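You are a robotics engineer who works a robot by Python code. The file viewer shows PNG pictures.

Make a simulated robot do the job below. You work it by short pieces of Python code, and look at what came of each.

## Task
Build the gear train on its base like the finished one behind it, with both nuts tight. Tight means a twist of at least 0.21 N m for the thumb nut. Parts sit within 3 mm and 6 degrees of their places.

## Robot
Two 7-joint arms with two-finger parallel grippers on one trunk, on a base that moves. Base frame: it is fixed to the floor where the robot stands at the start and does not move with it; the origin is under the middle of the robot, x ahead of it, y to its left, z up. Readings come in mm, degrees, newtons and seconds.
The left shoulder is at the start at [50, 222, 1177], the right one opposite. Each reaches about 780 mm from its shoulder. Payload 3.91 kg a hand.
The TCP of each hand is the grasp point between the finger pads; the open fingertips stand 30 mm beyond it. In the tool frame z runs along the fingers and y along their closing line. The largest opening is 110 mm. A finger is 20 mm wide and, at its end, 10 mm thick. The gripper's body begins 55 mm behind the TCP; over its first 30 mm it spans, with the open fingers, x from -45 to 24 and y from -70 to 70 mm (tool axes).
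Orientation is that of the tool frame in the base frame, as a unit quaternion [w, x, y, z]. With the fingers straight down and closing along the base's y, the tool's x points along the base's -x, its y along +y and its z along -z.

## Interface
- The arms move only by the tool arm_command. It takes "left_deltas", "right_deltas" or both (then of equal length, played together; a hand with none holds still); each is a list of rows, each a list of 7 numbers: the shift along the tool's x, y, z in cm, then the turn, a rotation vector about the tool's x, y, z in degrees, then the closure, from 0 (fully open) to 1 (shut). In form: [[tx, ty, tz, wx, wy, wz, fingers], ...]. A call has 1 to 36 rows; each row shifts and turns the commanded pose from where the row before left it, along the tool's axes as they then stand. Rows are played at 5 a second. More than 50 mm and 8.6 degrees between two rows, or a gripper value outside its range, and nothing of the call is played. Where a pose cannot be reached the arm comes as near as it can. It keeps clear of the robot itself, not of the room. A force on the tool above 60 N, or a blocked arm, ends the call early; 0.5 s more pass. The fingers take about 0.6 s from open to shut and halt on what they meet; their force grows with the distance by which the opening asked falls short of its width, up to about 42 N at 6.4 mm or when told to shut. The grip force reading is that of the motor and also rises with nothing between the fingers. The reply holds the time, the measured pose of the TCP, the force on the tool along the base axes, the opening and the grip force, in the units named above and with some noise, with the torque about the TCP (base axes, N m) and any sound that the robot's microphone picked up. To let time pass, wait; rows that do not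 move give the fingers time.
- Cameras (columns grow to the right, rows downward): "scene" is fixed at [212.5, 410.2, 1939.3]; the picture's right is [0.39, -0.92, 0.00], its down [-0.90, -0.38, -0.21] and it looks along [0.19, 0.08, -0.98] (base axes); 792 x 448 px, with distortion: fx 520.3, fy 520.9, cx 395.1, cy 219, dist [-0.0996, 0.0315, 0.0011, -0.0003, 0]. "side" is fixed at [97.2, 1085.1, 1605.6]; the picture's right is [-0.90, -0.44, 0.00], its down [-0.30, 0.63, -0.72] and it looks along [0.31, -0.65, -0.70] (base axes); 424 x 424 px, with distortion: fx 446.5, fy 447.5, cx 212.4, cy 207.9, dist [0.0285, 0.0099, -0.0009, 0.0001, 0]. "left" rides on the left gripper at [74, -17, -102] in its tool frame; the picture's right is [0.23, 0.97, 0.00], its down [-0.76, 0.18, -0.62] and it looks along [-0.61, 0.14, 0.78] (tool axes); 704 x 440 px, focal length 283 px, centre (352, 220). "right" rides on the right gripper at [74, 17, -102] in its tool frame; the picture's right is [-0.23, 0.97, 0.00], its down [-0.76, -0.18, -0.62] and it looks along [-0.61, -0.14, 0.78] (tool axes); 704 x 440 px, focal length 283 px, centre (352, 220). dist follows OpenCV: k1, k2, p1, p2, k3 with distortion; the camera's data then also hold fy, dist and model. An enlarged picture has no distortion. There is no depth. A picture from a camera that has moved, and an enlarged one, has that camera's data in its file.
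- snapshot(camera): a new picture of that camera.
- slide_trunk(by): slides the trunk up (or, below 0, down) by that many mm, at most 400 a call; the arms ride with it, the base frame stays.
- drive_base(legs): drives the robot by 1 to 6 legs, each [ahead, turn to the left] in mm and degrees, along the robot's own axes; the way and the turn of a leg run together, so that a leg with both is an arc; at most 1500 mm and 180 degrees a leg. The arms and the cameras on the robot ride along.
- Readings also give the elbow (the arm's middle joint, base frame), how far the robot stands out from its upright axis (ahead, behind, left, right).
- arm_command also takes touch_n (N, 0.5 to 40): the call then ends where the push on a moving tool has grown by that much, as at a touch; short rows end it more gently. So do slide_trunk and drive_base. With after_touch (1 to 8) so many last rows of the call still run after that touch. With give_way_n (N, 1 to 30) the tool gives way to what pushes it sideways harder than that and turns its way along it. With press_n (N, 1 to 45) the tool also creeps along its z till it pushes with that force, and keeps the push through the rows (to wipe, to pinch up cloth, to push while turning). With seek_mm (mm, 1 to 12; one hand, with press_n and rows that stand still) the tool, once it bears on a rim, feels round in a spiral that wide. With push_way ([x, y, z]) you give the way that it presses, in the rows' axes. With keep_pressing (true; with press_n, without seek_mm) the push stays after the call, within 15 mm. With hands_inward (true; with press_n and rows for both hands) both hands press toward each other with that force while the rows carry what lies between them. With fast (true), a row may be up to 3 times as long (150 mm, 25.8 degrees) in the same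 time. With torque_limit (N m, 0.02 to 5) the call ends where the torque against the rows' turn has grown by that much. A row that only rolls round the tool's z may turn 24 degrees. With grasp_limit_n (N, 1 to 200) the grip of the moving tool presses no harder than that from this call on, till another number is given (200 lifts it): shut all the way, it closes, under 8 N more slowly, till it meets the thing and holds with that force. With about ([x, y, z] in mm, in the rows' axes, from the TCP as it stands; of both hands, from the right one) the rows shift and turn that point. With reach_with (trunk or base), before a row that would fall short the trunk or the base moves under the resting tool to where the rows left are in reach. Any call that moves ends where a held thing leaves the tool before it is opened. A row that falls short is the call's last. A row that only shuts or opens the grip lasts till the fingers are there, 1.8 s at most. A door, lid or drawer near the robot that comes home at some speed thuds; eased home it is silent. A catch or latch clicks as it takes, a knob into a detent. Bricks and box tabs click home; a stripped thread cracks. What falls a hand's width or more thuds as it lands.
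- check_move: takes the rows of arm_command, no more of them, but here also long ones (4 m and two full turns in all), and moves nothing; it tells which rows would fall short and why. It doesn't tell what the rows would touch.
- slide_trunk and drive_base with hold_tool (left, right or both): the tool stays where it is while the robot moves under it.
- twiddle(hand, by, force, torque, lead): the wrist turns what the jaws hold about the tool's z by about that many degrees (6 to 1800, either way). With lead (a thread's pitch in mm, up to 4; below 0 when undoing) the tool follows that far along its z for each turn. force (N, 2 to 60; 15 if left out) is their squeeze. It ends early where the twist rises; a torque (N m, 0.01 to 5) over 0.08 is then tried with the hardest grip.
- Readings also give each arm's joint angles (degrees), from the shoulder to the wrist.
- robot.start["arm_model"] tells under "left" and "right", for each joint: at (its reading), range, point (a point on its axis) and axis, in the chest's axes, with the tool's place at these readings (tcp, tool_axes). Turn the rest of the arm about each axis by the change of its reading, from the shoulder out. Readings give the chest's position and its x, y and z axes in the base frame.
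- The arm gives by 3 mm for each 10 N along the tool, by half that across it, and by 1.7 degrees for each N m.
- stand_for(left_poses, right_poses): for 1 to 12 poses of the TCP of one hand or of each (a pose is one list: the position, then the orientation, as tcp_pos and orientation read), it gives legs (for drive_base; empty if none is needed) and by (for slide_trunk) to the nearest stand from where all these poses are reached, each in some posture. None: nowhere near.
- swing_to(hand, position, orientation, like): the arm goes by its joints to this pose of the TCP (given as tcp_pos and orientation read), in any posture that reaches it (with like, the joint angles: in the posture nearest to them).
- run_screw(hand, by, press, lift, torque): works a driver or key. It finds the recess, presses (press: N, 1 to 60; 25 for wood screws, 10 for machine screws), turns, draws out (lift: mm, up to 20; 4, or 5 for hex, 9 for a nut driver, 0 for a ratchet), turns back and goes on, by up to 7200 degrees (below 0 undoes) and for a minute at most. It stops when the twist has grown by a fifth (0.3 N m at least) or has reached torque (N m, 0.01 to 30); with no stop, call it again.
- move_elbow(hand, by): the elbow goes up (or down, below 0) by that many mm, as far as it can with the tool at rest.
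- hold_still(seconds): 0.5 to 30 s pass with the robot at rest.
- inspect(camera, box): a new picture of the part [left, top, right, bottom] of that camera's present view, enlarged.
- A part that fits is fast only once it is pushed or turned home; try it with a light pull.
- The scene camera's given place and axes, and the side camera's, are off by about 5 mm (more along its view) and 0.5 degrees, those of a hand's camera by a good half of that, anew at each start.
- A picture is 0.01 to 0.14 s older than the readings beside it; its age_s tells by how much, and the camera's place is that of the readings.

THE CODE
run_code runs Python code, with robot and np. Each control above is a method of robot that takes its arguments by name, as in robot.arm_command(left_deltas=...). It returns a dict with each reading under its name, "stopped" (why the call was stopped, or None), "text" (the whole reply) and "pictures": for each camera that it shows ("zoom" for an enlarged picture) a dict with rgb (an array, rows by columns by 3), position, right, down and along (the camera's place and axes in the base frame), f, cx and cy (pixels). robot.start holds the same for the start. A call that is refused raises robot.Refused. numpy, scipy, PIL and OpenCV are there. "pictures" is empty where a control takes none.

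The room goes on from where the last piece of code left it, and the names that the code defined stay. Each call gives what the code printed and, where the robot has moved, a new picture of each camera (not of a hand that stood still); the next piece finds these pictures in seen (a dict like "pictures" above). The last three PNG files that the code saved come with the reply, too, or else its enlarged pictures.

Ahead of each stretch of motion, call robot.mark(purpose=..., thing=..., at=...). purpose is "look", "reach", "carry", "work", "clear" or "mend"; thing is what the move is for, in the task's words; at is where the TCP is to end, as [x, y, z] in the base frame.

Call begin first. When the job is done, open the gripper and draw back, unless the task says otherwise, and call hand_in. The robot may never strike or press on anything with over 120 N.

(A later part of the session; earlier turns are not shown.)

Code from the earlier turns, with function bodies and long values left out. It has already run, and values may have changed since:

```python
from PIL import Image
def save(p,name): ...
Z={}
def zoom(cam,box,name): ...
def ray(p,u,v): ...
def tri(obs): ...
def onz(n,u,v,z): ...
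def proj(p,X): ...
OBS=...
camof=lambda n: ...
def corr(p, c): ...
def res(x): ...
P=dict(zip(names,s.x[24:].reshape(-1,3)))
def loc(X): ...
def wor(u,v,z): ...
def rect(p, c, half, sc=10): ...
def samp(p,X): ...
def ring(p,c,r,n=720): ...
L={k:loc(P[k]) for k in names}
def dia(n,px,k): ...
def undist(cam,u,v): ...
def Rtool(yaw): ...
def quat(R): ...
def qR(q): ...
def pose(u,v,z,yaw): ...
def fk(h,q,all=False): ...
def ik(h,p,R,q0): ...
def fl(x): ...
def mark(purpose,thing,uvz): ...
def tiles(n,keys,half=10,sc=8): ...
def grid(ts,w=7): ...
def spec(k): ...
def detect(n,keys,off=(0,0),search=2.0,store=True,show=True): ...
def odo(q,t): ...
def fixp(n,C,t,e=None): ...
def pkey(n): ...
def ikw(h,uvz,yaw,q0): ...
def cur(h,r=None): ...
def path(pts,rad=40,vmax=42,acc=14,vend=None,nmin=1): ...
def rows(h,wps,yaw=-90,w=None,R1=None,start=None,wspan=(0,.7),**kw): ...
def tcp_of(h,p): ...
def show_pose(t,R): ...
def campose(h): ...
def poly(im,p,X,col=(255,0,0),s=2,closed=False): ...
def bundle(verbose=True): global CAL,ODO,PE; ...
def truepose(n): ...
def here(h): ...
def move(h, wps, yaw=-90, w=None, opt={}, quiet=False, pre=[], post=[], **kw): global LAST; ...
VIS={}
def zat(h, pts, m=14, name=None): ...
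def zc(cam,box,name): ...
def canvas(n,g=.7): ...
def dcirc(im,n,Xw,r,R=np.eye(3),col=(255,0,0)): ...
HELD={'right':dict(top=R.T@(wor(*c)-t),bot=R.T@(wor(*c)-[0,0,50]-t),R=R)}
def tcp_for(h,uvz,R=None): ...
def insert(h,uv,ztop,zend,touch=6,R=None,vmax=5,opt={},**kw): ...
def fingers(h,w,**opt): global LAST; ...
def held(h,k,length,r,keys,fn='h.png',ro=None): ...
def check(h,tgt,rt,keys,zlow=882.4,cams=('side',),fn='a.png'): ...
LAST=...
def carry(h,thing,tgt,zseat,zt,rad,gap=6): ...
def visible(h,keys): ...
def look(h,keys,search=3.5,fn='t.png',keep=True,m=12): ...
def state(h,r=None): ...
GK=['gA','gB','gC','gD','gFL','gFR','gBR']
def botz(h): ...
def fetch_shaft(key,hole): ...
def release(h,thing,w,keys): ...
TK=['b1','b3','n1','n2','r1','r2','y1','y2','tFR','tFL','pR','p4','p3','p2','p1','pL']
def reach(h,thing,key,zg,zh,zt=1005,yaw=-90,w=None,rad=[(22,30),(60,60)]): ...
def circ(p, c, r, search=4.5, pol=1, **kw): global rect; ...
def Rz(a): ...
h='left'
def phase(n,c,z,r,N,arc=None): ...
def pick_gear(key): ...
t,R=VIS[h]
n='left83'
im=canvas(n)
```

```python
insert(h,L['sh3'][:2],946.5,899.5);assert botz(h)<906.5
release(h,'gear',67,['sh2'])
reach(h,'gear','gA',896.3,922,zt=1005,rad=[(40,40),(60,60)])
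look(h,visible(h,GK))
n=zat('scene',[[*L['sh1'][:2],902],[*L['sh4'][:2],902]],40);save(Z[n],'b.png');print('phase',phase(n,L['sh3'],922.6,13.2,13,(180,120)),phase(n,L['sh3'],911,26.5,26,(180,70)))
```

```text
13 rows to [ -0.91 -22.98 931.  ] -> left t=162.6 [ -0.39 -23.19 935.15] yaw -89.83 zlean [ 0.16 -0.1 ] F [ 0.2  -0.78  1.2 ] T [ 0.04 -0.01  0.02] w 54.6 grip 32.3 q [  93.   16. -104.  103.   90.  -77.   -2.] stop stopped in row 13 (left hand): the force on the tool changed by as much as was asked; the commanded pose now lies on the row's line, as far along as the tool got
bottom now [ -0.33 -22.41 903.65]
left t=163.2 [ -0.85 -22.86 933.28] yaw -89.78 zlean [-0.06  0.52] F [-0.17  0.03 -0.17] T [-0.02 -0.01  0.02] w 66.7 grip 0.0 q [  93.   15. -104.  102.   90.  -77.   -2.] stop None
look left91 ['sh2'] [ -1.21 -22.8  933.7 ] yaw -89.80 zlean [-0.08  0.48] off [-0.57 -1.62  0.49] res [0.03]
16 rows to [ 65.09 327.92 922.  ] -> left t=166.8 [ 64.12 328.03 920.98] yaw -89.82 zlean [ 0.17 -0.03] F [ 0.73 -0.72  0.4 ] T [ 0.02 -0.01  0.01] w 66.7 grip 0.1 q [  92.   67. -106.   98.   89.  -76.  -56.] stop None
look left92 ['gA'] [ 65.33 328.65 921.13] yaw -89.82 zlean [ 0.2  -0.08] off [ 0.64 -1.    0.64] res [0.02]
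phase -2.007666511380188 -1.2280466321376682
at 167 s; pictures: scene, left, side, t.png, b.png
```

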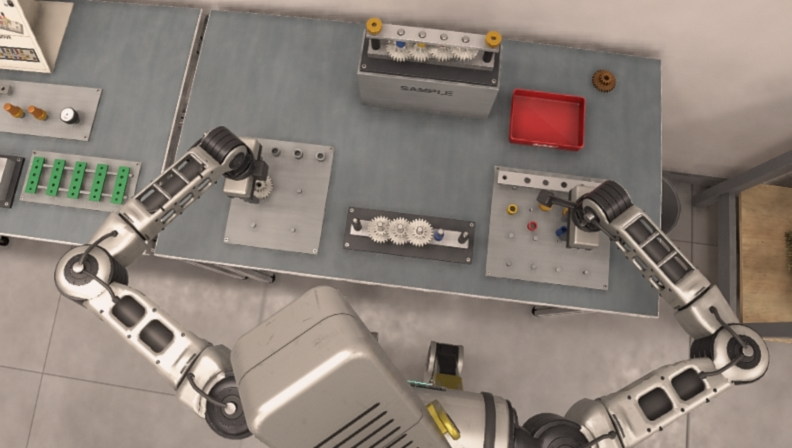

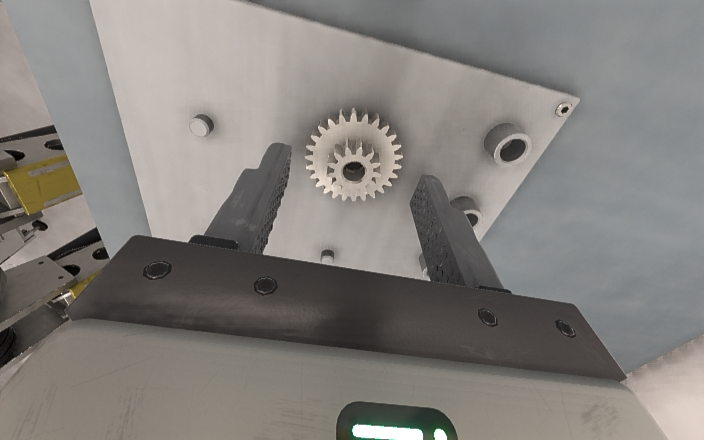

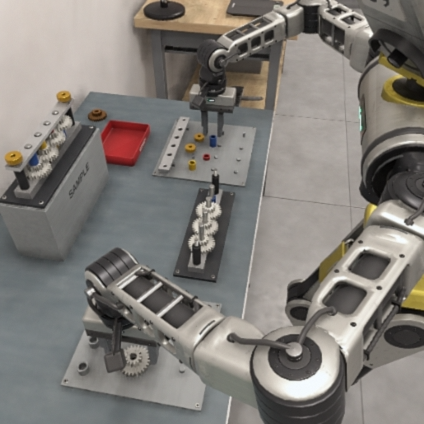

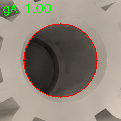

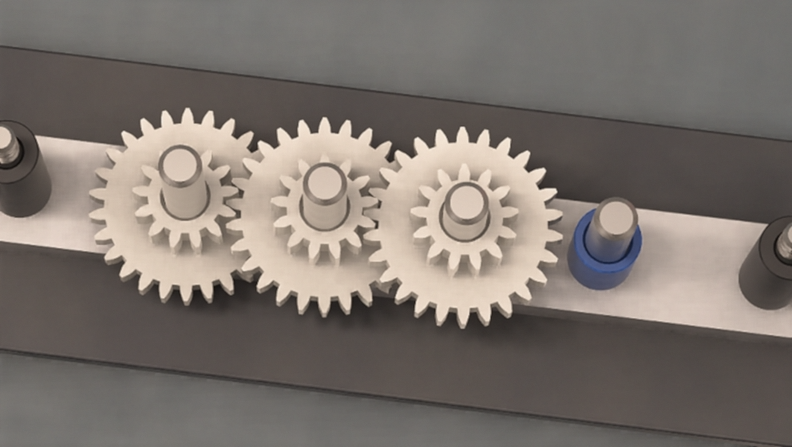

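```python
n=zat('scene',[[*L['sh1'][:2],912],[*L['sh4'][:2],912]],30)
for i in range(1,5): print(i,circ(n,L[f'sh{i}'],4.5,2,0)[0]-L[f'sh{i}'],circ(n,L[f'sh{i}'],4.5,2,0)[1:])
n2=zat('side',[[*L['sh1'][:2],912],[*L['sh4'][:2],940]],30)
ims=[]
for nn in(n,n2):
    im=canvas(nn,1.2)
    for k,z0 in(('sh1',883),('sh2',893),('sh3',903)):
        dcirc(im,nn,wor(*L[k][:2],z0+8),28.2);dcirc(im,nn,wor(*L[k][:2],z0+19.7),15.1,col=(0,255,0))
    for i in range(1,5): dcirc(im,nn,P[f'sh{i}'],4.55,col=(0,0,255))
    ims.append(im)
Image.fromarray(ims[0]).save('a.png');Image.fromarray(ims[1]).save('b.png')
for arc in[(0,50),(180,50),(270,50)]: print(arc,phase(n,L['sh3'],911,26.5,26,arc),phase(n,L['sh3'],922.6,13.2,13,(arc[0],70)))
```

```text
1 [-0.11 -0.11  0.  ] (np.float64(4.537916687605774), np.float64(1.0))
2 [-0.15 -0.16  0.  ] (np.float64(4.537809899683021), np.float64(1.0))
3 [-0.76  0.73  0.  ] (np.float64(4.546553022958226), np.float64(1.0))
4 [-0.07 -0.29  0.  ] (np.float64(4.536598584551142), np.float64(1.0))
(0, 50) 0.7876277994643481 1.690308815995936
(180, 50) -1.207266467444426 -2.2567068095851734
(270, 50) -0.610846214392731 -1.2114312254821415
at 167 s; pictures: a.png, b.png
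```

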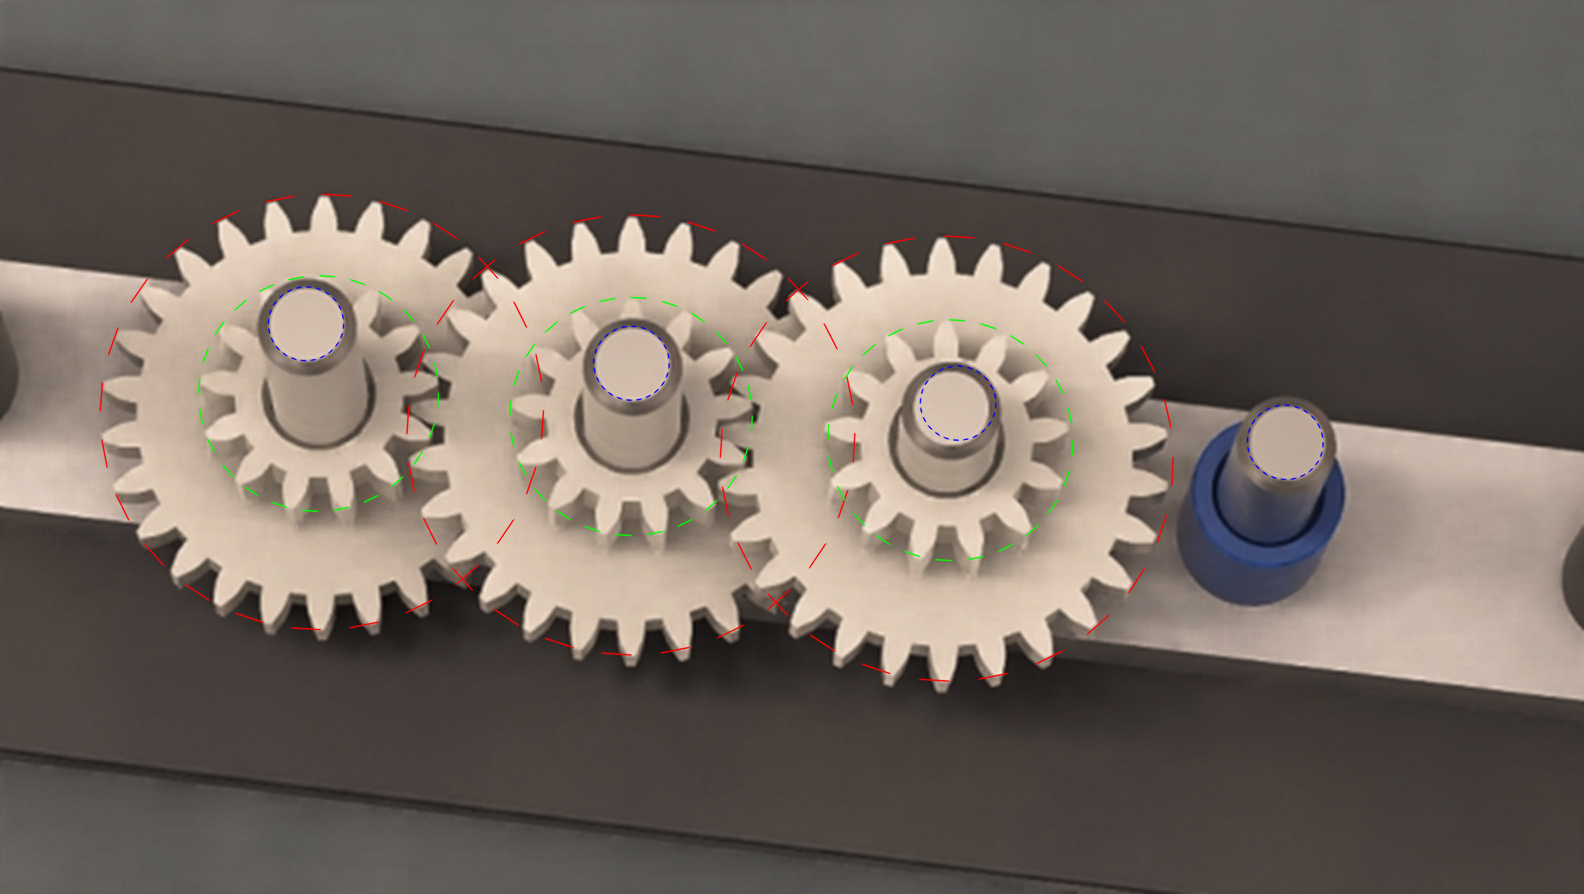

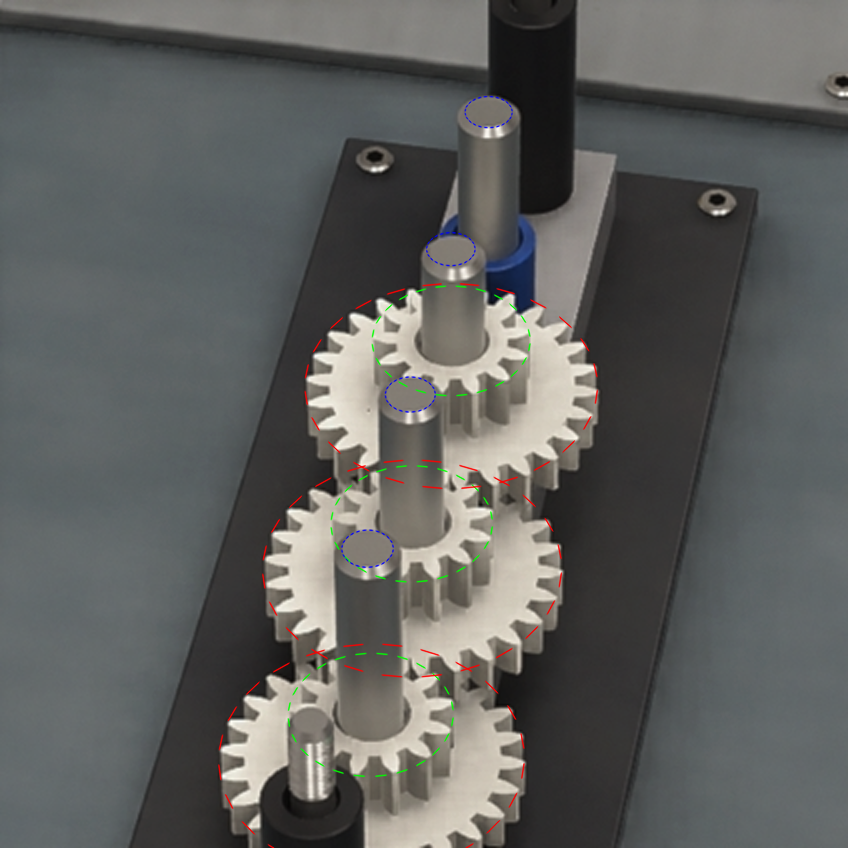

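```python
def shafts():
    n=zat('scene',[[*L['h1'][:2],912],[*L['h4'][:2],912]],30)
    for i in range(1,5):
        c0=np.r_[L[f'h{i}'][:2],946.5];c,rr,q=circ(n,c0,4.5,2,0);c=c+[.08,.08,0];print('shaft',i,(c-c0)[:2],round(rr,2),q)
        if q>.8 and abs(rr-4.55)<.2: L[f'sh{i}']=c;P[f'sh{i}']=wor(*c)
    return n
shafts()
GK.append('gA');GK.remove('gA')
pick_gear('gA')
carry(h,'gear',L['sh4'],913,1008,[(70,90),(25,18)],gap=7)
check(h,L['sh4'],5.9,['sh3','sh2','bFR','bBR','tBL','tFL'],cams=())
```

```text
shaft 1 [-0.02 -0.03] 4.54 1.0
shaft 2 [-0.07 -0.08] 4.54 1.0
shaft 3 [-0.68  0.81] 4.55 1.0
shaft 4 [ 0.01 -0.21] 4.54 1.0
6 rows to [ 65.09 327.92 896.1 ] -> left t=168.7 [ 66.19 328.21 896.83] yaw -90.31 zlean [ 0.26 -0.16] F [0.07 1.02 0.  ] T [-0.02 -0.04  0.  ] w 54.5 grip 32.1 q [  89.   66. -106.   97.   87.  -73.  -57.] stop None
look left97 ['gA'] [ 64.92 327.61 897.12] yaw -90.33 zlean [ 0.24 -0.23] off [-0.63 -1.6   0.94] res [0.03]
held gA [0.   0.04 0.  ] 6.16 1.0 top [ 0.39  0.12 12.99] bot [ 0.47  0.04 32.09]
tooth off +v by 0.41996287550208816 0.17141755019612204
16 rows to [ -1.1  -62.25 985.59] -> left t=172.4 [ -1.45 -64.05 984.39] yaw -90.31 zlean [ 0.21 -0.07] F [ 0.4   0.31 -0.7 ] T [0.01 0.01 0.03] w 54.5 grip 32.5 q [ 97.   9. -99.  97.  96. -82.  -2.] stop None
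look left100 ['sh3', 'tBL'] [ -0.56 -62.65 984.31] yaw -90.22 zlean [ 0.29 -0.11] off [ 0.27 -0.19  0.85] res [0.03 0.03]
bot [ -0.36 -62.24 952.22] top [ -0.37 -62.28 971.32] target [ -0.93 -61.91 946.5 ]
at 172 s; pictures: scene, left, side, t.png, a.png
```

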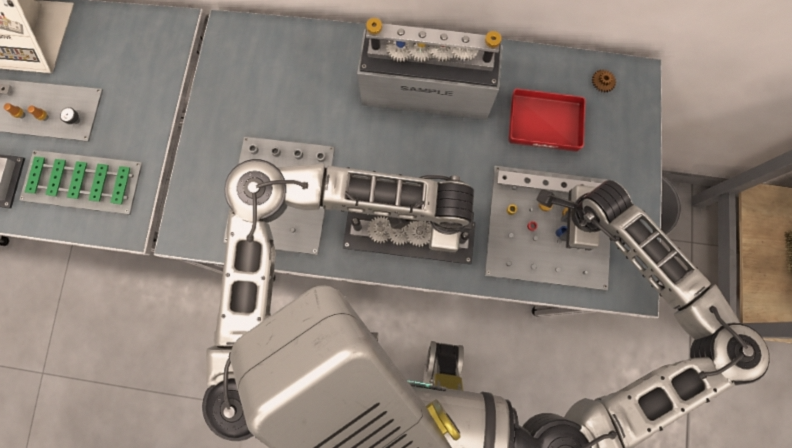

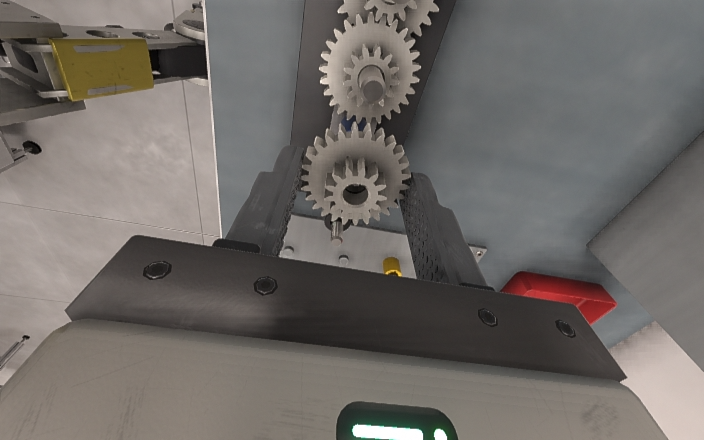

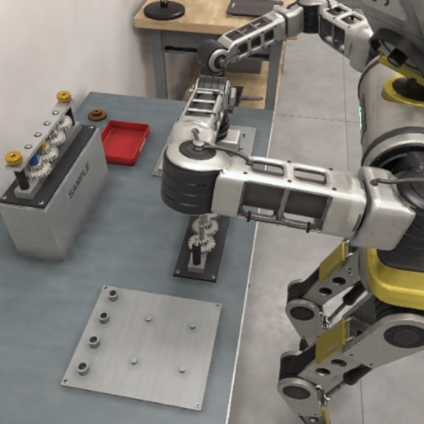

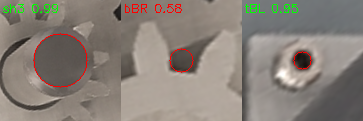

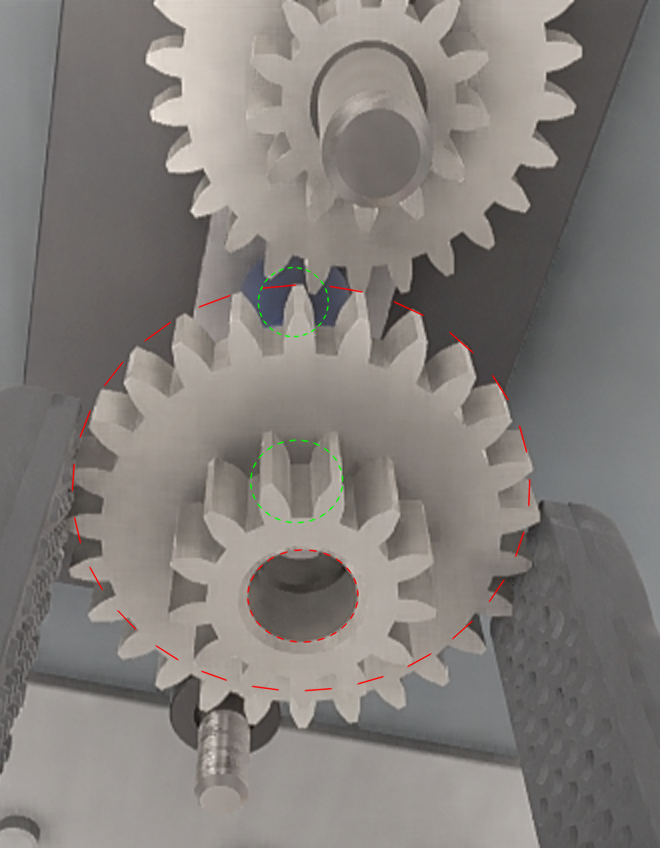

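```python
insert(h,L['sh4'][:2],946.5,909.5);assert botz(h)<916.5
release(h,'gear',67,['sh3'])
a=loc(VIS[h][0]);mark('clear','gear',(65,340,965))
move(h,[(a[0],a[1],1008),(50,240,1008),(65,340,965)],start=VIS[h],rad=[(35,40),(60,50)])
n=shafts();save(Z[n],'b.png')
h='right';look(h,visible(h,TK))
```

```text
11 rows to [ -1.1  -62.25 941.59] -> left t=175.4 [ -0.34 -61.57 945.08] yaw -90.40 zlean [ 0.15 -0.14] F [0.2  0.36 0.1 ] T [0.02 0.   0.  ] w 54.5 grip 31.7 q [  93.    8. -102.   97.   92.  -78.   -1.] stop stopped in row 11 (left hand): the force on the tool changed by as much as was asked; the commanded pose now lies on the row's line, as far along as the tool got
bottom now [ -0.22 -61.18 912.99]
left t=176.4 [ -1.05 -62.14 944.62] yaw -90.36 zlean [-0.13 -0.16] F [-0.15  0.05  0.01] T [ 0.01 -0.04 -0.01] w 66.9 grip 0.1 q [  93.    9. -102.   96.   92.  -78.   -1.] stop None
look left102 ['sh3'] [ -0.75 -62.47 944.05] yaw -90.36 zlean [-0.12 -0.17] off [ 0.56 -0.52  0.28] res [0.01]
15 rows to [ 65. 340. 965.] -> left t=179.7 [ 65.71 338.89 965.92] yaw -90.07 zlean [ 0.07 -0.01] F [-0.27  0.9   0.2 ] T [-0.   -0.01 -0.03] w 66.9 grip 0.1 q [  95.   69. -101.   99.   91.  -84.  -59.] stop None
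shaft 1 [-0.03 -0.03] 4.54 1.0
shaft 2 [-0.07 -0.08] 4.54 1.0
shaft 3 [-0.68  0.81] 4.55 1.0
shaft 4 [ 0.01 -0.19] 4.54 1.0
look right104 ['b1', 'n1', 'n2', 'r2', 'pR', 'p4', 'p3', 'p2'] [  43.22 -317.69  933.55] yaw -89.86 zlean [-0.03  0.11] off [ 0.15  0.44 -0.57] res [0.1  0.08 0.08 0.24 0.09 0.04 0.05 0.19]
at 180 s; pictures: scene, left, side, b.png, t.png
```

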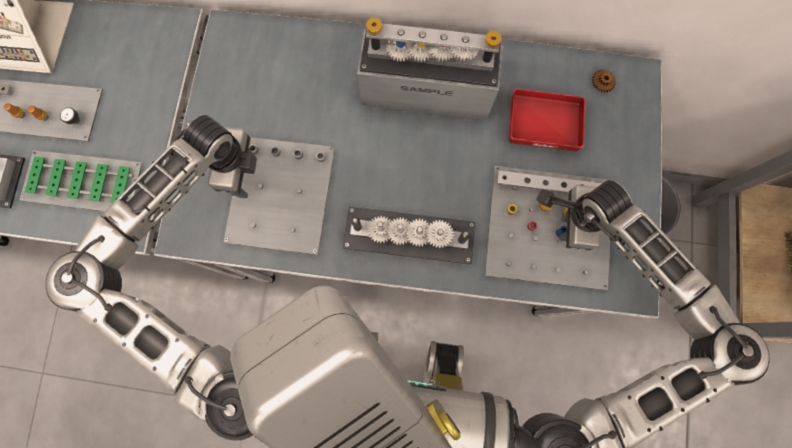

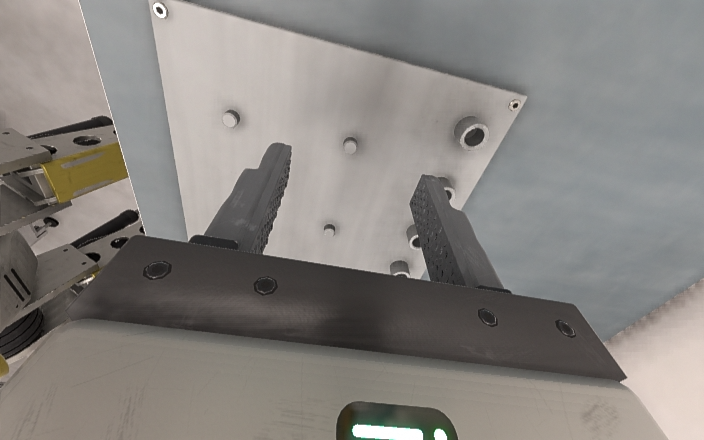

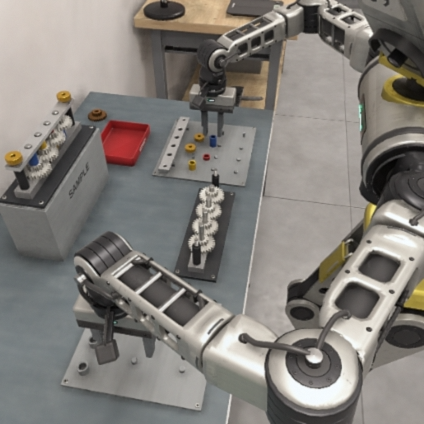

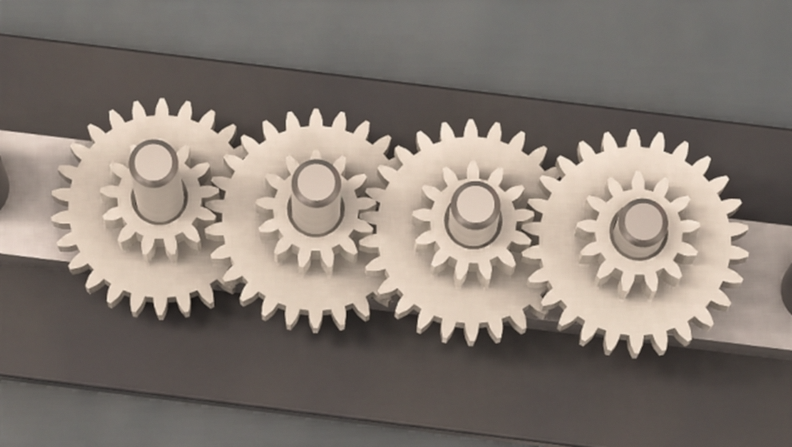

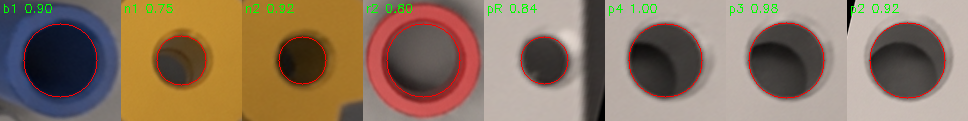

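```python
k=L['b1'];TK.remove('b1');mark('reach','blue spacer',(k[0],k[1],905))
move(h,[(k[0],k[1],905)],start=VIS[h],post=[0],acc=10)
q=held(h,'b1',29.4,6.15,TK,ro=9.4);assert q>.6 and 16<LAST['right_gripper_width']<20
carry(h,'blue spacer',L['sh1'],903,1014,[(70,90),(25,18)],gap=6)
check(h,L['sh1'],5.9,['sLt','bFL','bBL'],zlow=902,cams=('side',))
```

```text
5 rows to [  41.89 -318.    905.  ] -> right t=182.0 [  43.01 -317.19  903.87] yaw -89.82 zlean [-0.16  0.01] F [ 0.35 -0.62 -0.3 ] T [ 0.01 -0.    0.  ] w 17.4 grip 25.0 q [  85.   60. -100.  103.  -96.   77.  -48.] stop None
look right105 ['n1', 'n2', 'r2', 'p4', 'p3', 'p2'] [  42.5  -318.32  904.52] yaw -89.93 zlean [-0.18  0.05] off [-0.37 -0.7   0.09] res [0.29 0.08 0.21 0.08 0.05 0.13]
held b1 [ 0.38 -0.1   0.  ] 6.23 1.0 top [ 0.21 -0.19 10.17] bot [ 0.19 -0.1  39.57]
16 rows to [ -0.51  56.88 992.07] -> right t=185.6 [ -1.27  57.01 993.12] yaw -89.81 zlean [-0.12  0.08] F [-1.04 -0.02 -0.3 ] T [0.02 0.   0.  ] w 17.4 grip 25.0 q [ 94.  -0. -94.  88. -86.  87.  -4.] stop None
look right107 ['sLt', 'bFL'] [ -0.82  57.45 992.57] yaw -89.80 zlean [-0.04  0.03] off [ 0.08 -0.26 -0.47] res [0.05 0.05]
bot [ -0.95  57.65 952.99] top [ -1.02  57.66 982.39] target [ -0.73  57.09 946.5 ]
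at 186 s; pictures: scene, right, side, t.png, a.png
```

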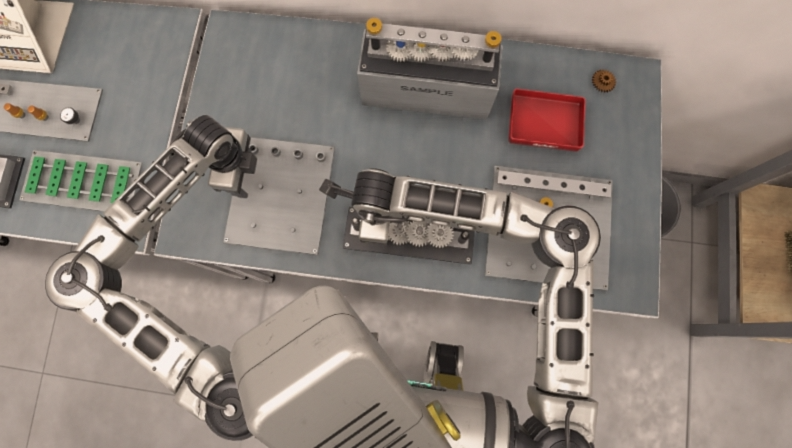

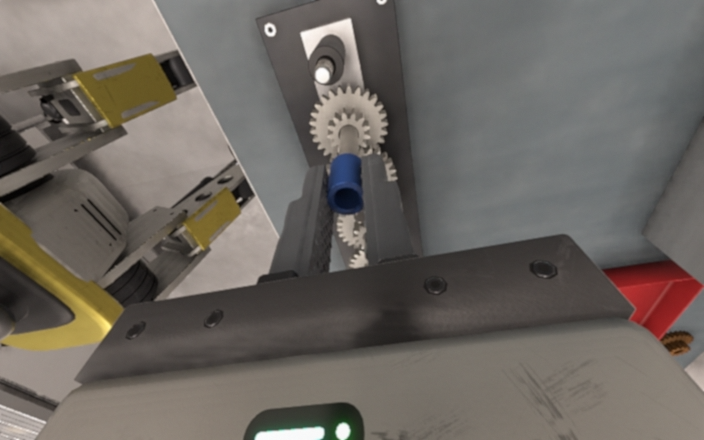

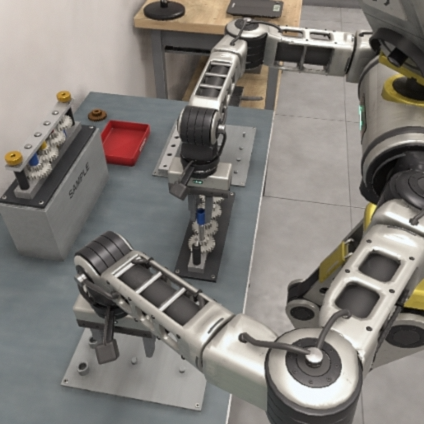

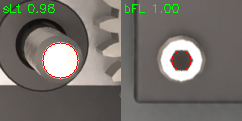

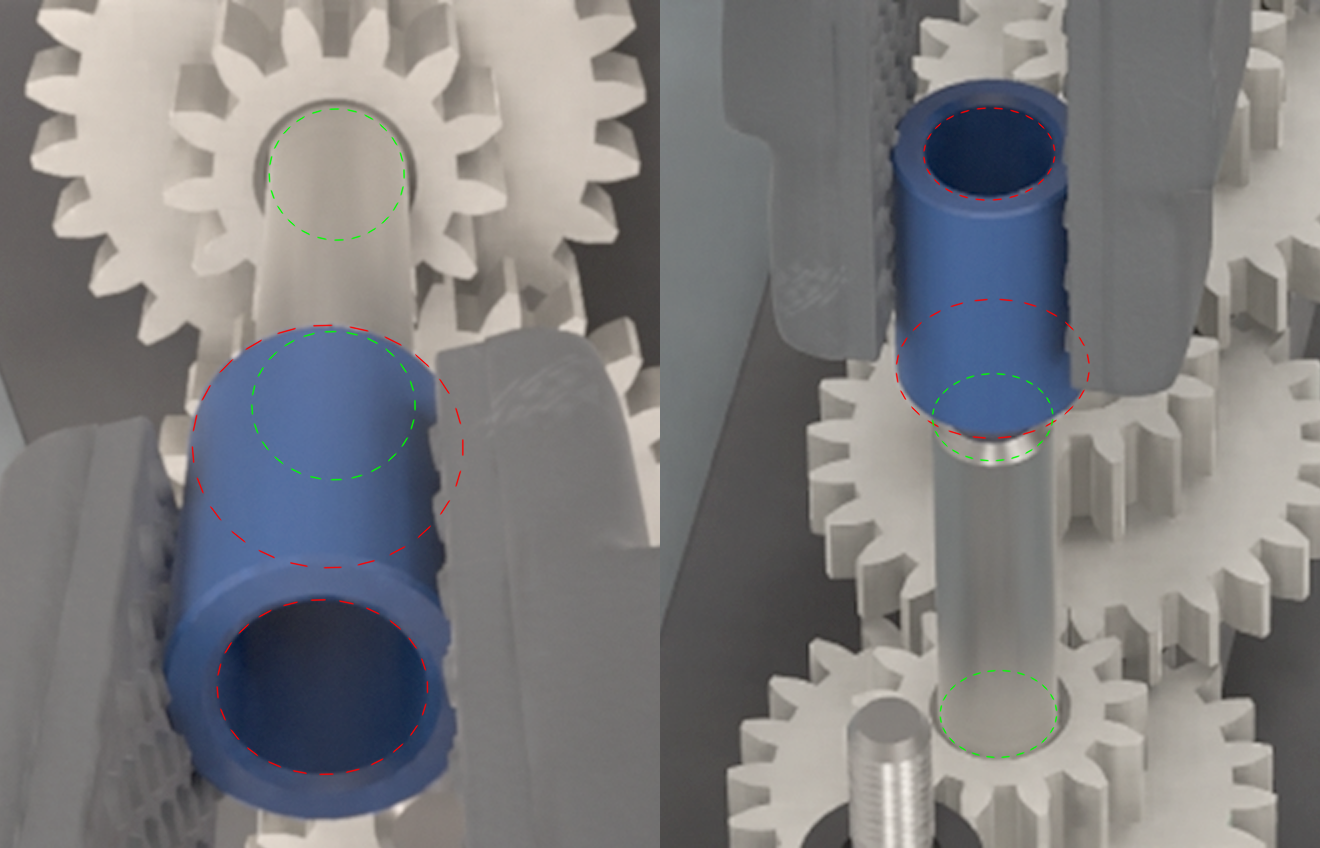

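```python
insert(h,L['sh1'][:2],946.5,899.3);assert botz(h)<905.5
release(h,'blue spacer',28,['sLt','bFL','bBL'])
reach(h,'yellow spacer','y2',901,922,zt=1008)
look(h,visible(h,TK))
n=shafts();save(Z[n],'b.png')
```

```text
13 rows to [ -0.51  56.88 938.87] -> right t=188.9 [ -0.12  55.74 941.86] yaw -89.71 zlean [-0.16 -0.06] F [-0.04  0.22  0.6 ] T [0.05 0.02 0.01] w 17.4 grip 25.4 q [ 89.  -0. -98.  88. -91.  82.  -4.] stop stopped in row 13 (right hand): the force on the tool changed by as much as was asked; the commanded pose now lies on the row's line, as far along as the tool got
bottom now [ -0.33  55.88 902.29]
right t=189.5 [ -2.29  57.22 941.09] yaw -90.20 zlean [-0.07  0.13] F [-0.24  0.16  0.  ] T [ 0.01 -0.03 -0.04] w 28.7 grip 0.1 q [ 89.  -0. -98.  88. -91.  82.  -3.] stop None
look right110 ['sLt', 'bFL'] [ -1.37  57.11 941.48] yaw -90.19 zlean [-0.05  0.12] off [ 1.   -0.37 -0.07] res [0.02 0.01]
14 rows to [  77.1  -210.22  922.  ] -> right t=192.7 [  78.02 -210.59  923.71] yaw -90.08 zlean [-0.17 -0.02] F [ 1.13 -0.42  0.5 ] T [ 0.01  0.04 -0.03] w 28.7 grip 0.1 q [ 87.  41. -98.  96. -94.  80. -36.] stop None
look right111 ['y2', 'tFL', 'p2', 'p1', 'pL'] [  78.   -209.99  924.06] yaw -90.12 zlean [-0.1   0.02] off [0.99 0.23 0.28] res [0.05 0.04 0.07 0.04 0.03]
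shaft 1 [ 0.04 -0.02] 4.54 1.0
shaft 2 [-0.07 -0.08] 4.54 1.0
shaft 3 [-0.68  0.81] 4.55 1.0
shaft 4 [-0.   -0.19] 4.54 1.0
at 193 s; pictures: scene, right, side, t.png, b.png
```

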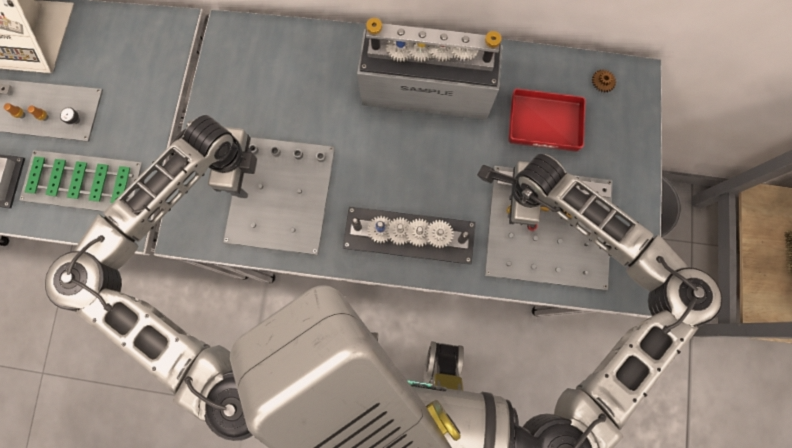

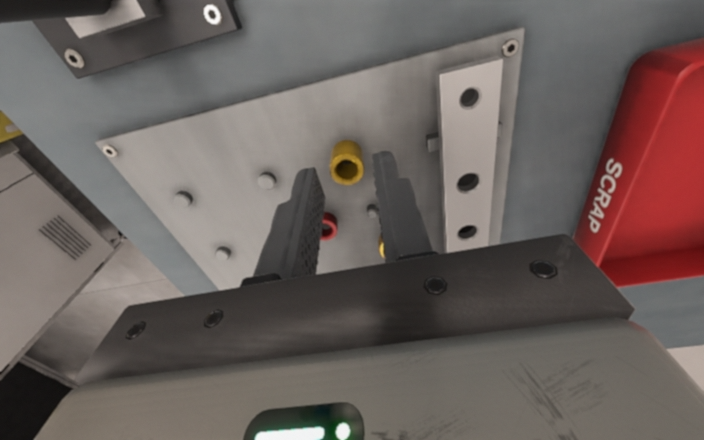

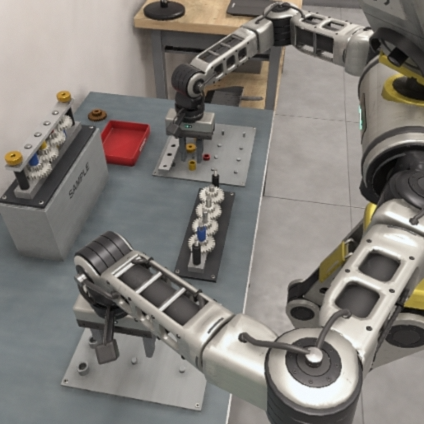

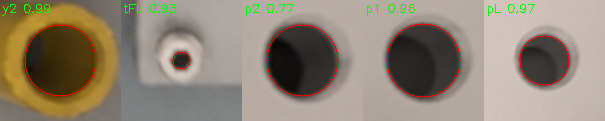

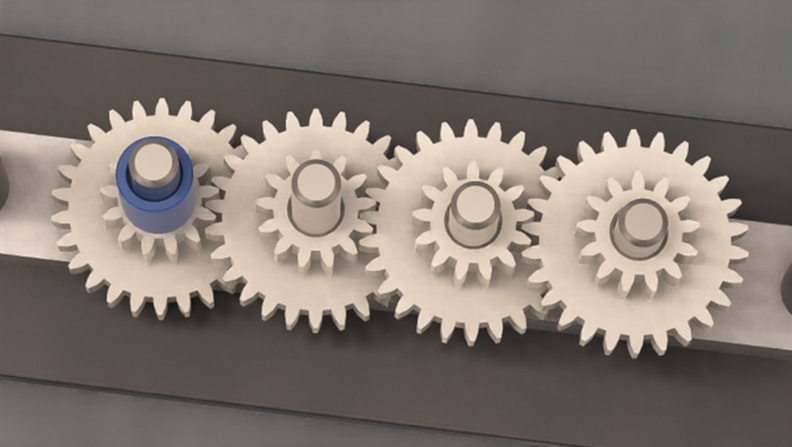

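```python
k=L['y2'];TK.remove('y2')
move(h,[(k[0],k[1],901)],start=VIS[h],post=[0],acc=10)
q=held(h,'y2',19.4,6.15,TK,ro=9.4);assert q>.6 and 16<LAST['right_gripper_width']<20
carry(h,'yellow spacer',L['sh2'],913,1010,[(80,80),(25,18)],gap=6)
check(h,L['sh2'],5.9,['sh1','bFR','bBR'],zlow=912,cams=('side',))
```

```text
5 rows to [  77.1  -210.22  901.  ] -> right t=194.4 [  76.98 -211.48  901.49] yaw -89.45 zlean [-0.24 -0.03] F [-0.43  0.33 -1.  ] T [ 0.   -0.03  0.02] w 18.0 grip 27.9 q [ 84.  41. -99.  95. -96.  78. -36.] stop None
look right113 ['tFL', 'p1', 'pL'] [  76.88 -210.78  900.04] yaw -89.54 zlean [-0.16  0.04] off [ 0.89  0.92 -1.16] res [0.03 0.04 0.05]
held y2 [-0.44 -0.    0.  ] 6.23 1.0 top [ 0.55 -0.17 15.61] bot [ 0.54 -0.12 35.01]
12 rows to [ -0.64  16.88 987.51] -> right t=197.1 [  0.8   18.38 985.58] yaw -89.68 zlean [-0.19 -0.07] F [-0.19 -0.67 -0.3 ] T [ 0.   -0.03  0.03] w 18.0 grip 27.1 q [ 93.   7. -93.  95. -87.  87.  -4.] stop None
look right115 ['sh1'] [ -0.22  18.27 986.53] yaw -89.68 zlean [-0.19 -0.03] off [-0.14  0.82 -0.21] res [0.01]
bot [ -0.47  18.79 951.52] top [ -0.45  18.81 970.92] target [ -0.86  17.45 946.5 ]
at 197 s; pictures: scene, right, side, t.png, a.png
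```

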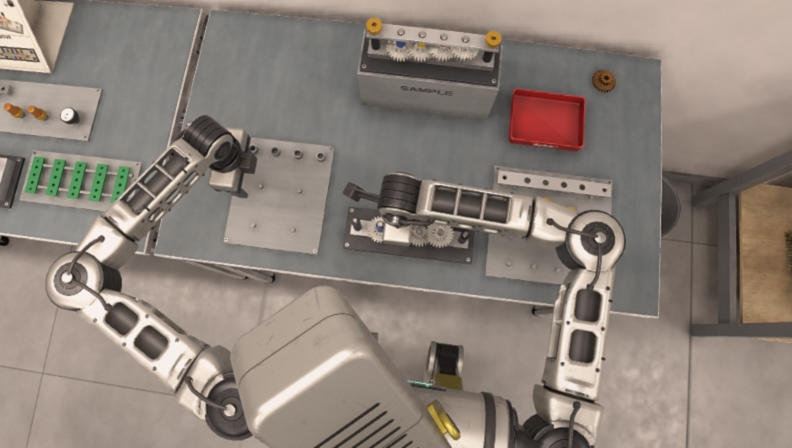

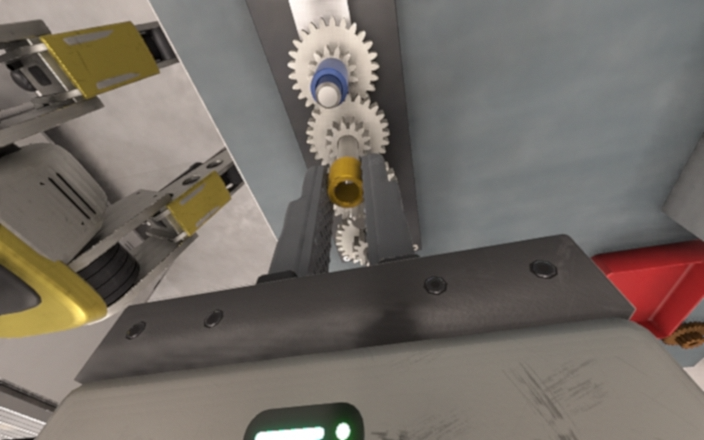

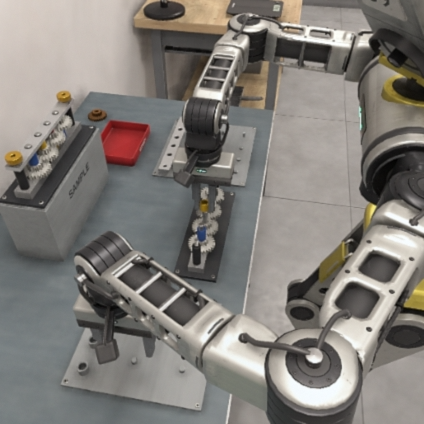

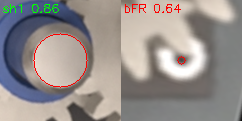

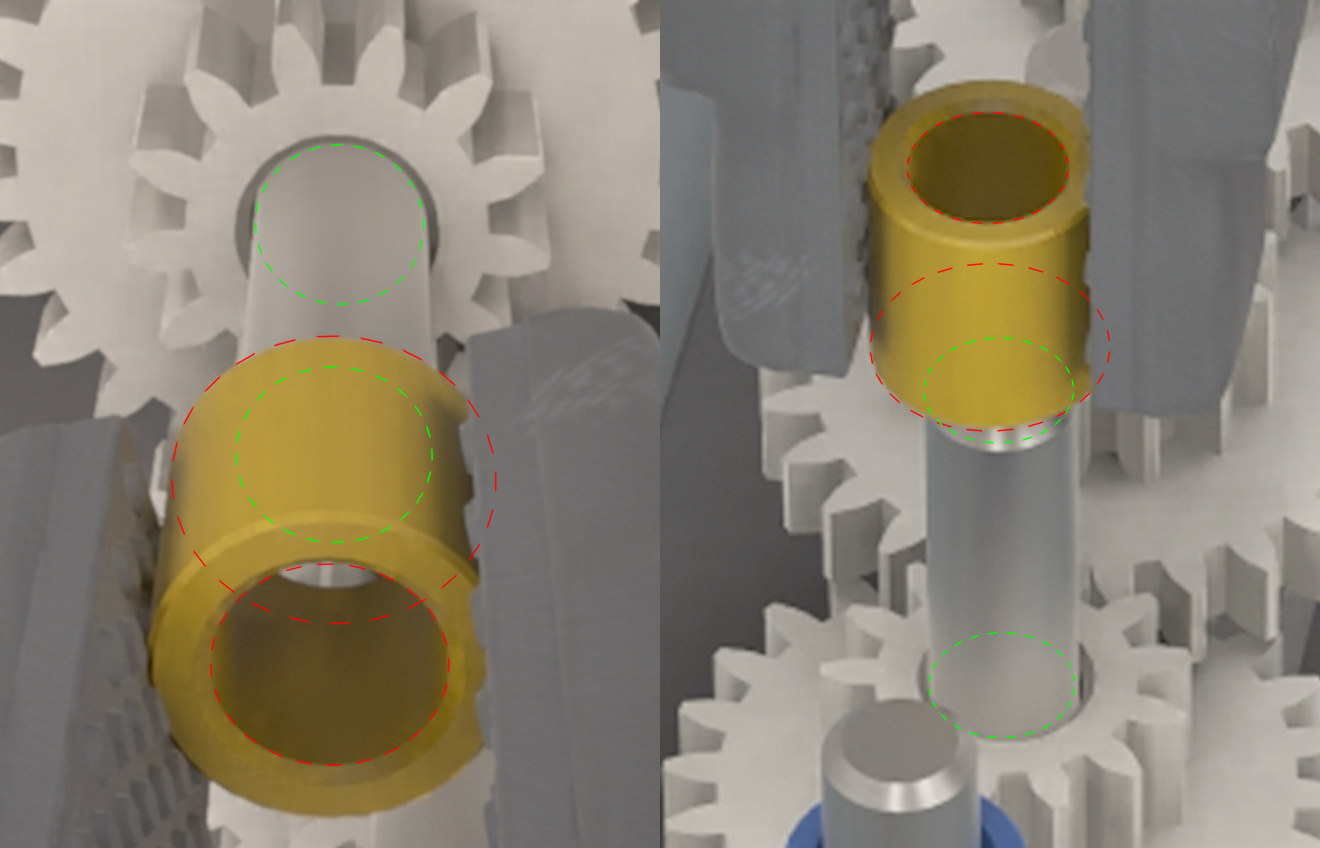

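```python
insert(h,L['sh2'][:2],946.5,909.3);assert botz(h)<915.5
release(h,'yellow spacer',28,['sh1'])
reach(h,'red spacer','r2',896.8,916,zt=1008,yaw=-118)
look(h,visible(h,TK))
n=shafts();save(Z[n],'b.png')
```

```text
11 rows to [ -0.64  16.88 944.31] -> right t=200.0 [ -1.09  17.41 948.35] yaw -89.56 zlean [-0.24  0.09] F [ 0.3  -0.81  0.6 ] T [ 0.01 -0.02  0.01] w 18.0 grip 27.4 q [ 89.   7. -97.  95. -91.  83.  -4.] stop stopped in row 11 (right hand): the force on the tool changed by as much as was asked; the commanded pose now lies on the row's line, as far along as the tool got
bottom now [ -1.36  18.   913.34]
right t=200.6 [ -1.05  17.28 948.26] yaw -89.56 zlean [-0.25  0.08] F [0.38 0.32 0.28] T [ 0.04 -0.01  0.03] w 27.9 grip 0.1 q [ 89.   7. -97.  95. -91.  83.  -4.] stop None
look right118 ['sh1'] [ -0.4   16.37 948.41] yaw -89.55 zlean [-0.24  0.08] off [ 0.51 -0.09 -0.06] res [0.01]
14 rows to [  48.48 -256.66  916.  ] -> right t=203.8 [  50.14 -257.05  916.58] yaw -117.85 zlean [-0.04 -0.  ] F [0.57 0.57 0.3 ] T [-0.01  0.01  0.02] w 27.9 grip 0.0 q [ 86.  51. -99. 104. -95.  79. -10.] stop None
drop n2 [0.16 0.48 0.06 0.21 0.14]
look right119 ['n1', 'tFL', 'p3', 'p2'] [  49.41 -257.31  915.89] yaw -117.94 zlean [ 0.02 -0.02] off [-0.21 -0.35 -0.75] res [0.05 0.03 0.05 0.07]
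shaft 1 [ 0.04 -0.03] 4.54 1.0
shaft 2 [-0.03 -0.14] 4.55 1.0
shaft 3 [-0.68  0.81] 4.55 1.0
shaft 4 [-0.   -0.19] 4.54 1.0
at 204 s; pictures: scene, right, side, t.png, b.png
```

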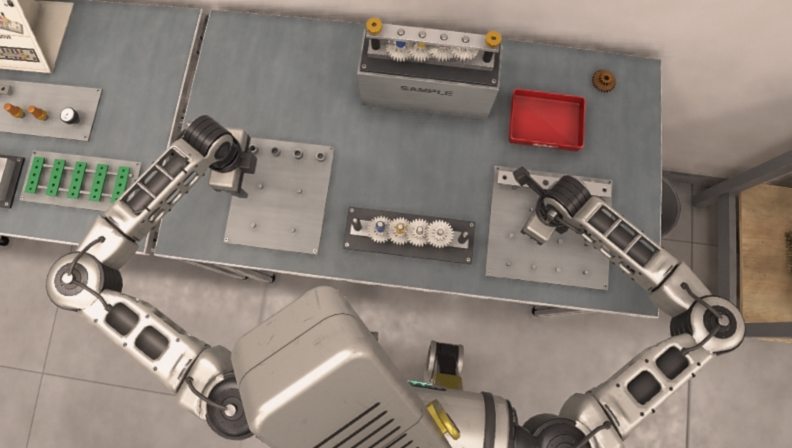

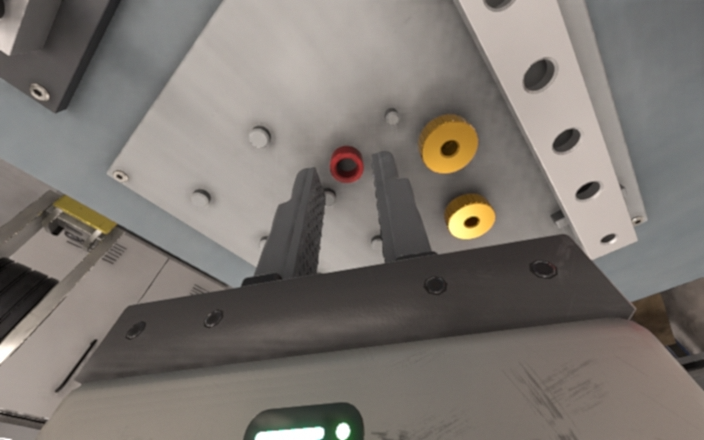

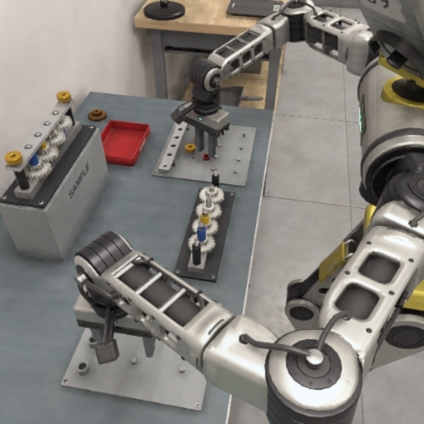

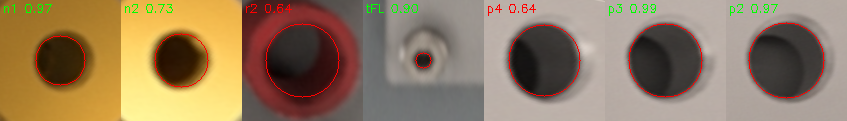

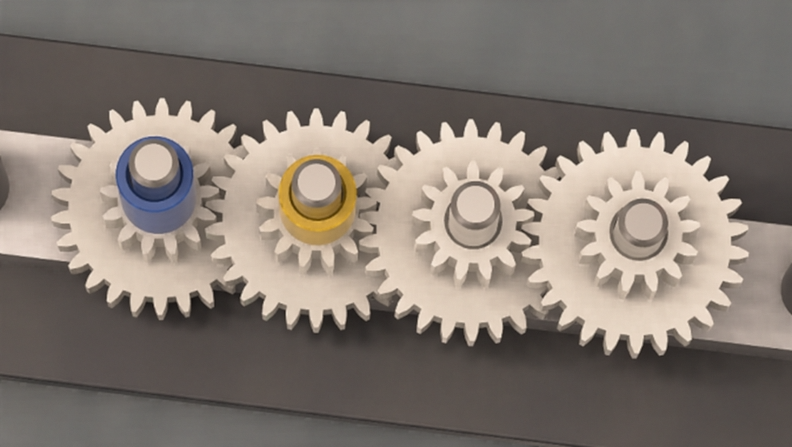

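```python
k=L['r2'];TK.remove('r2')
move(h,[(k[0]-.3,k[1],896.8)],start=VIS[h],post=[0],acc=8,yaw=-118)
q=held(h,'r2',9.5,6.15,TK,ro=9.4);assert q>.4 and 15<LAST['right_gripper_width']<20
HELD[h]['R']=Rz(28)@HELD[h]['R']
carry(h,'red spacer',L['sh3'],923,1006,[(65,60),(25,18)],gap=6)
check(h,L['sh3'],5.9,['sh2','bFR','bBR','tBL'],zlow=922,cams=('side',))
```

```text
5 rows to [  48.18 -256.66  896.8 ] -> right t=205.8 [  47.4  -255.94  896.68] yaw -117.81 zlean [ 0.07 -0.09] F [ 0.65 -1.01  0.2 ] T [ 0.04 -0.01 -0.02] w 17.4 grip 27.7 q [ 84.  51. -99. 104. -97.  77. -10.] stop None
look right121 ['n1', 'tFL', 'p3', 'p2'] [  47.88 -256.17  896.85] yaw -117.85 zlean [ 0.06 -0.04] off [ 0.28 -0.58 -0.58] res [0.04 0.01 0.11 0.09]
held r2 [-0.95  0.06  0.  ] 6.21 0.93 top [-0.54 -0.14 22.25] bot [-0.54 -0.15 31.75]
12 rows to [ -1.47 -20.76 984.25] -> right t=208.6 [ -1.43 -20.94 983.8 ] yaw -90.25 zlean [ 0.02 -0.15] F [-0.31  0.4   0.5 ] T [ 0.   -0.03  0.02] w 17.4 grip 28.2 q [ 93.  15. -94. 102. -88.  87.  -4.] stop None
look right123 ['sh2', 'bFR', 'tBL'] [ -0.25 -20.72 984.65] yaw -90.29 zlean [ 0.07 -0.2 ] off [ 1.46 -0.36  0.27] res [0.04 0.02 0.01]
bot [ -0.36 -21.37 952.9 ] top [ -0.36 -21.34 962.4 ] target [ -1.58 -21.3  946.5 ]
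at 209 s; pictures: scene, right, side, t.png, a.png
```

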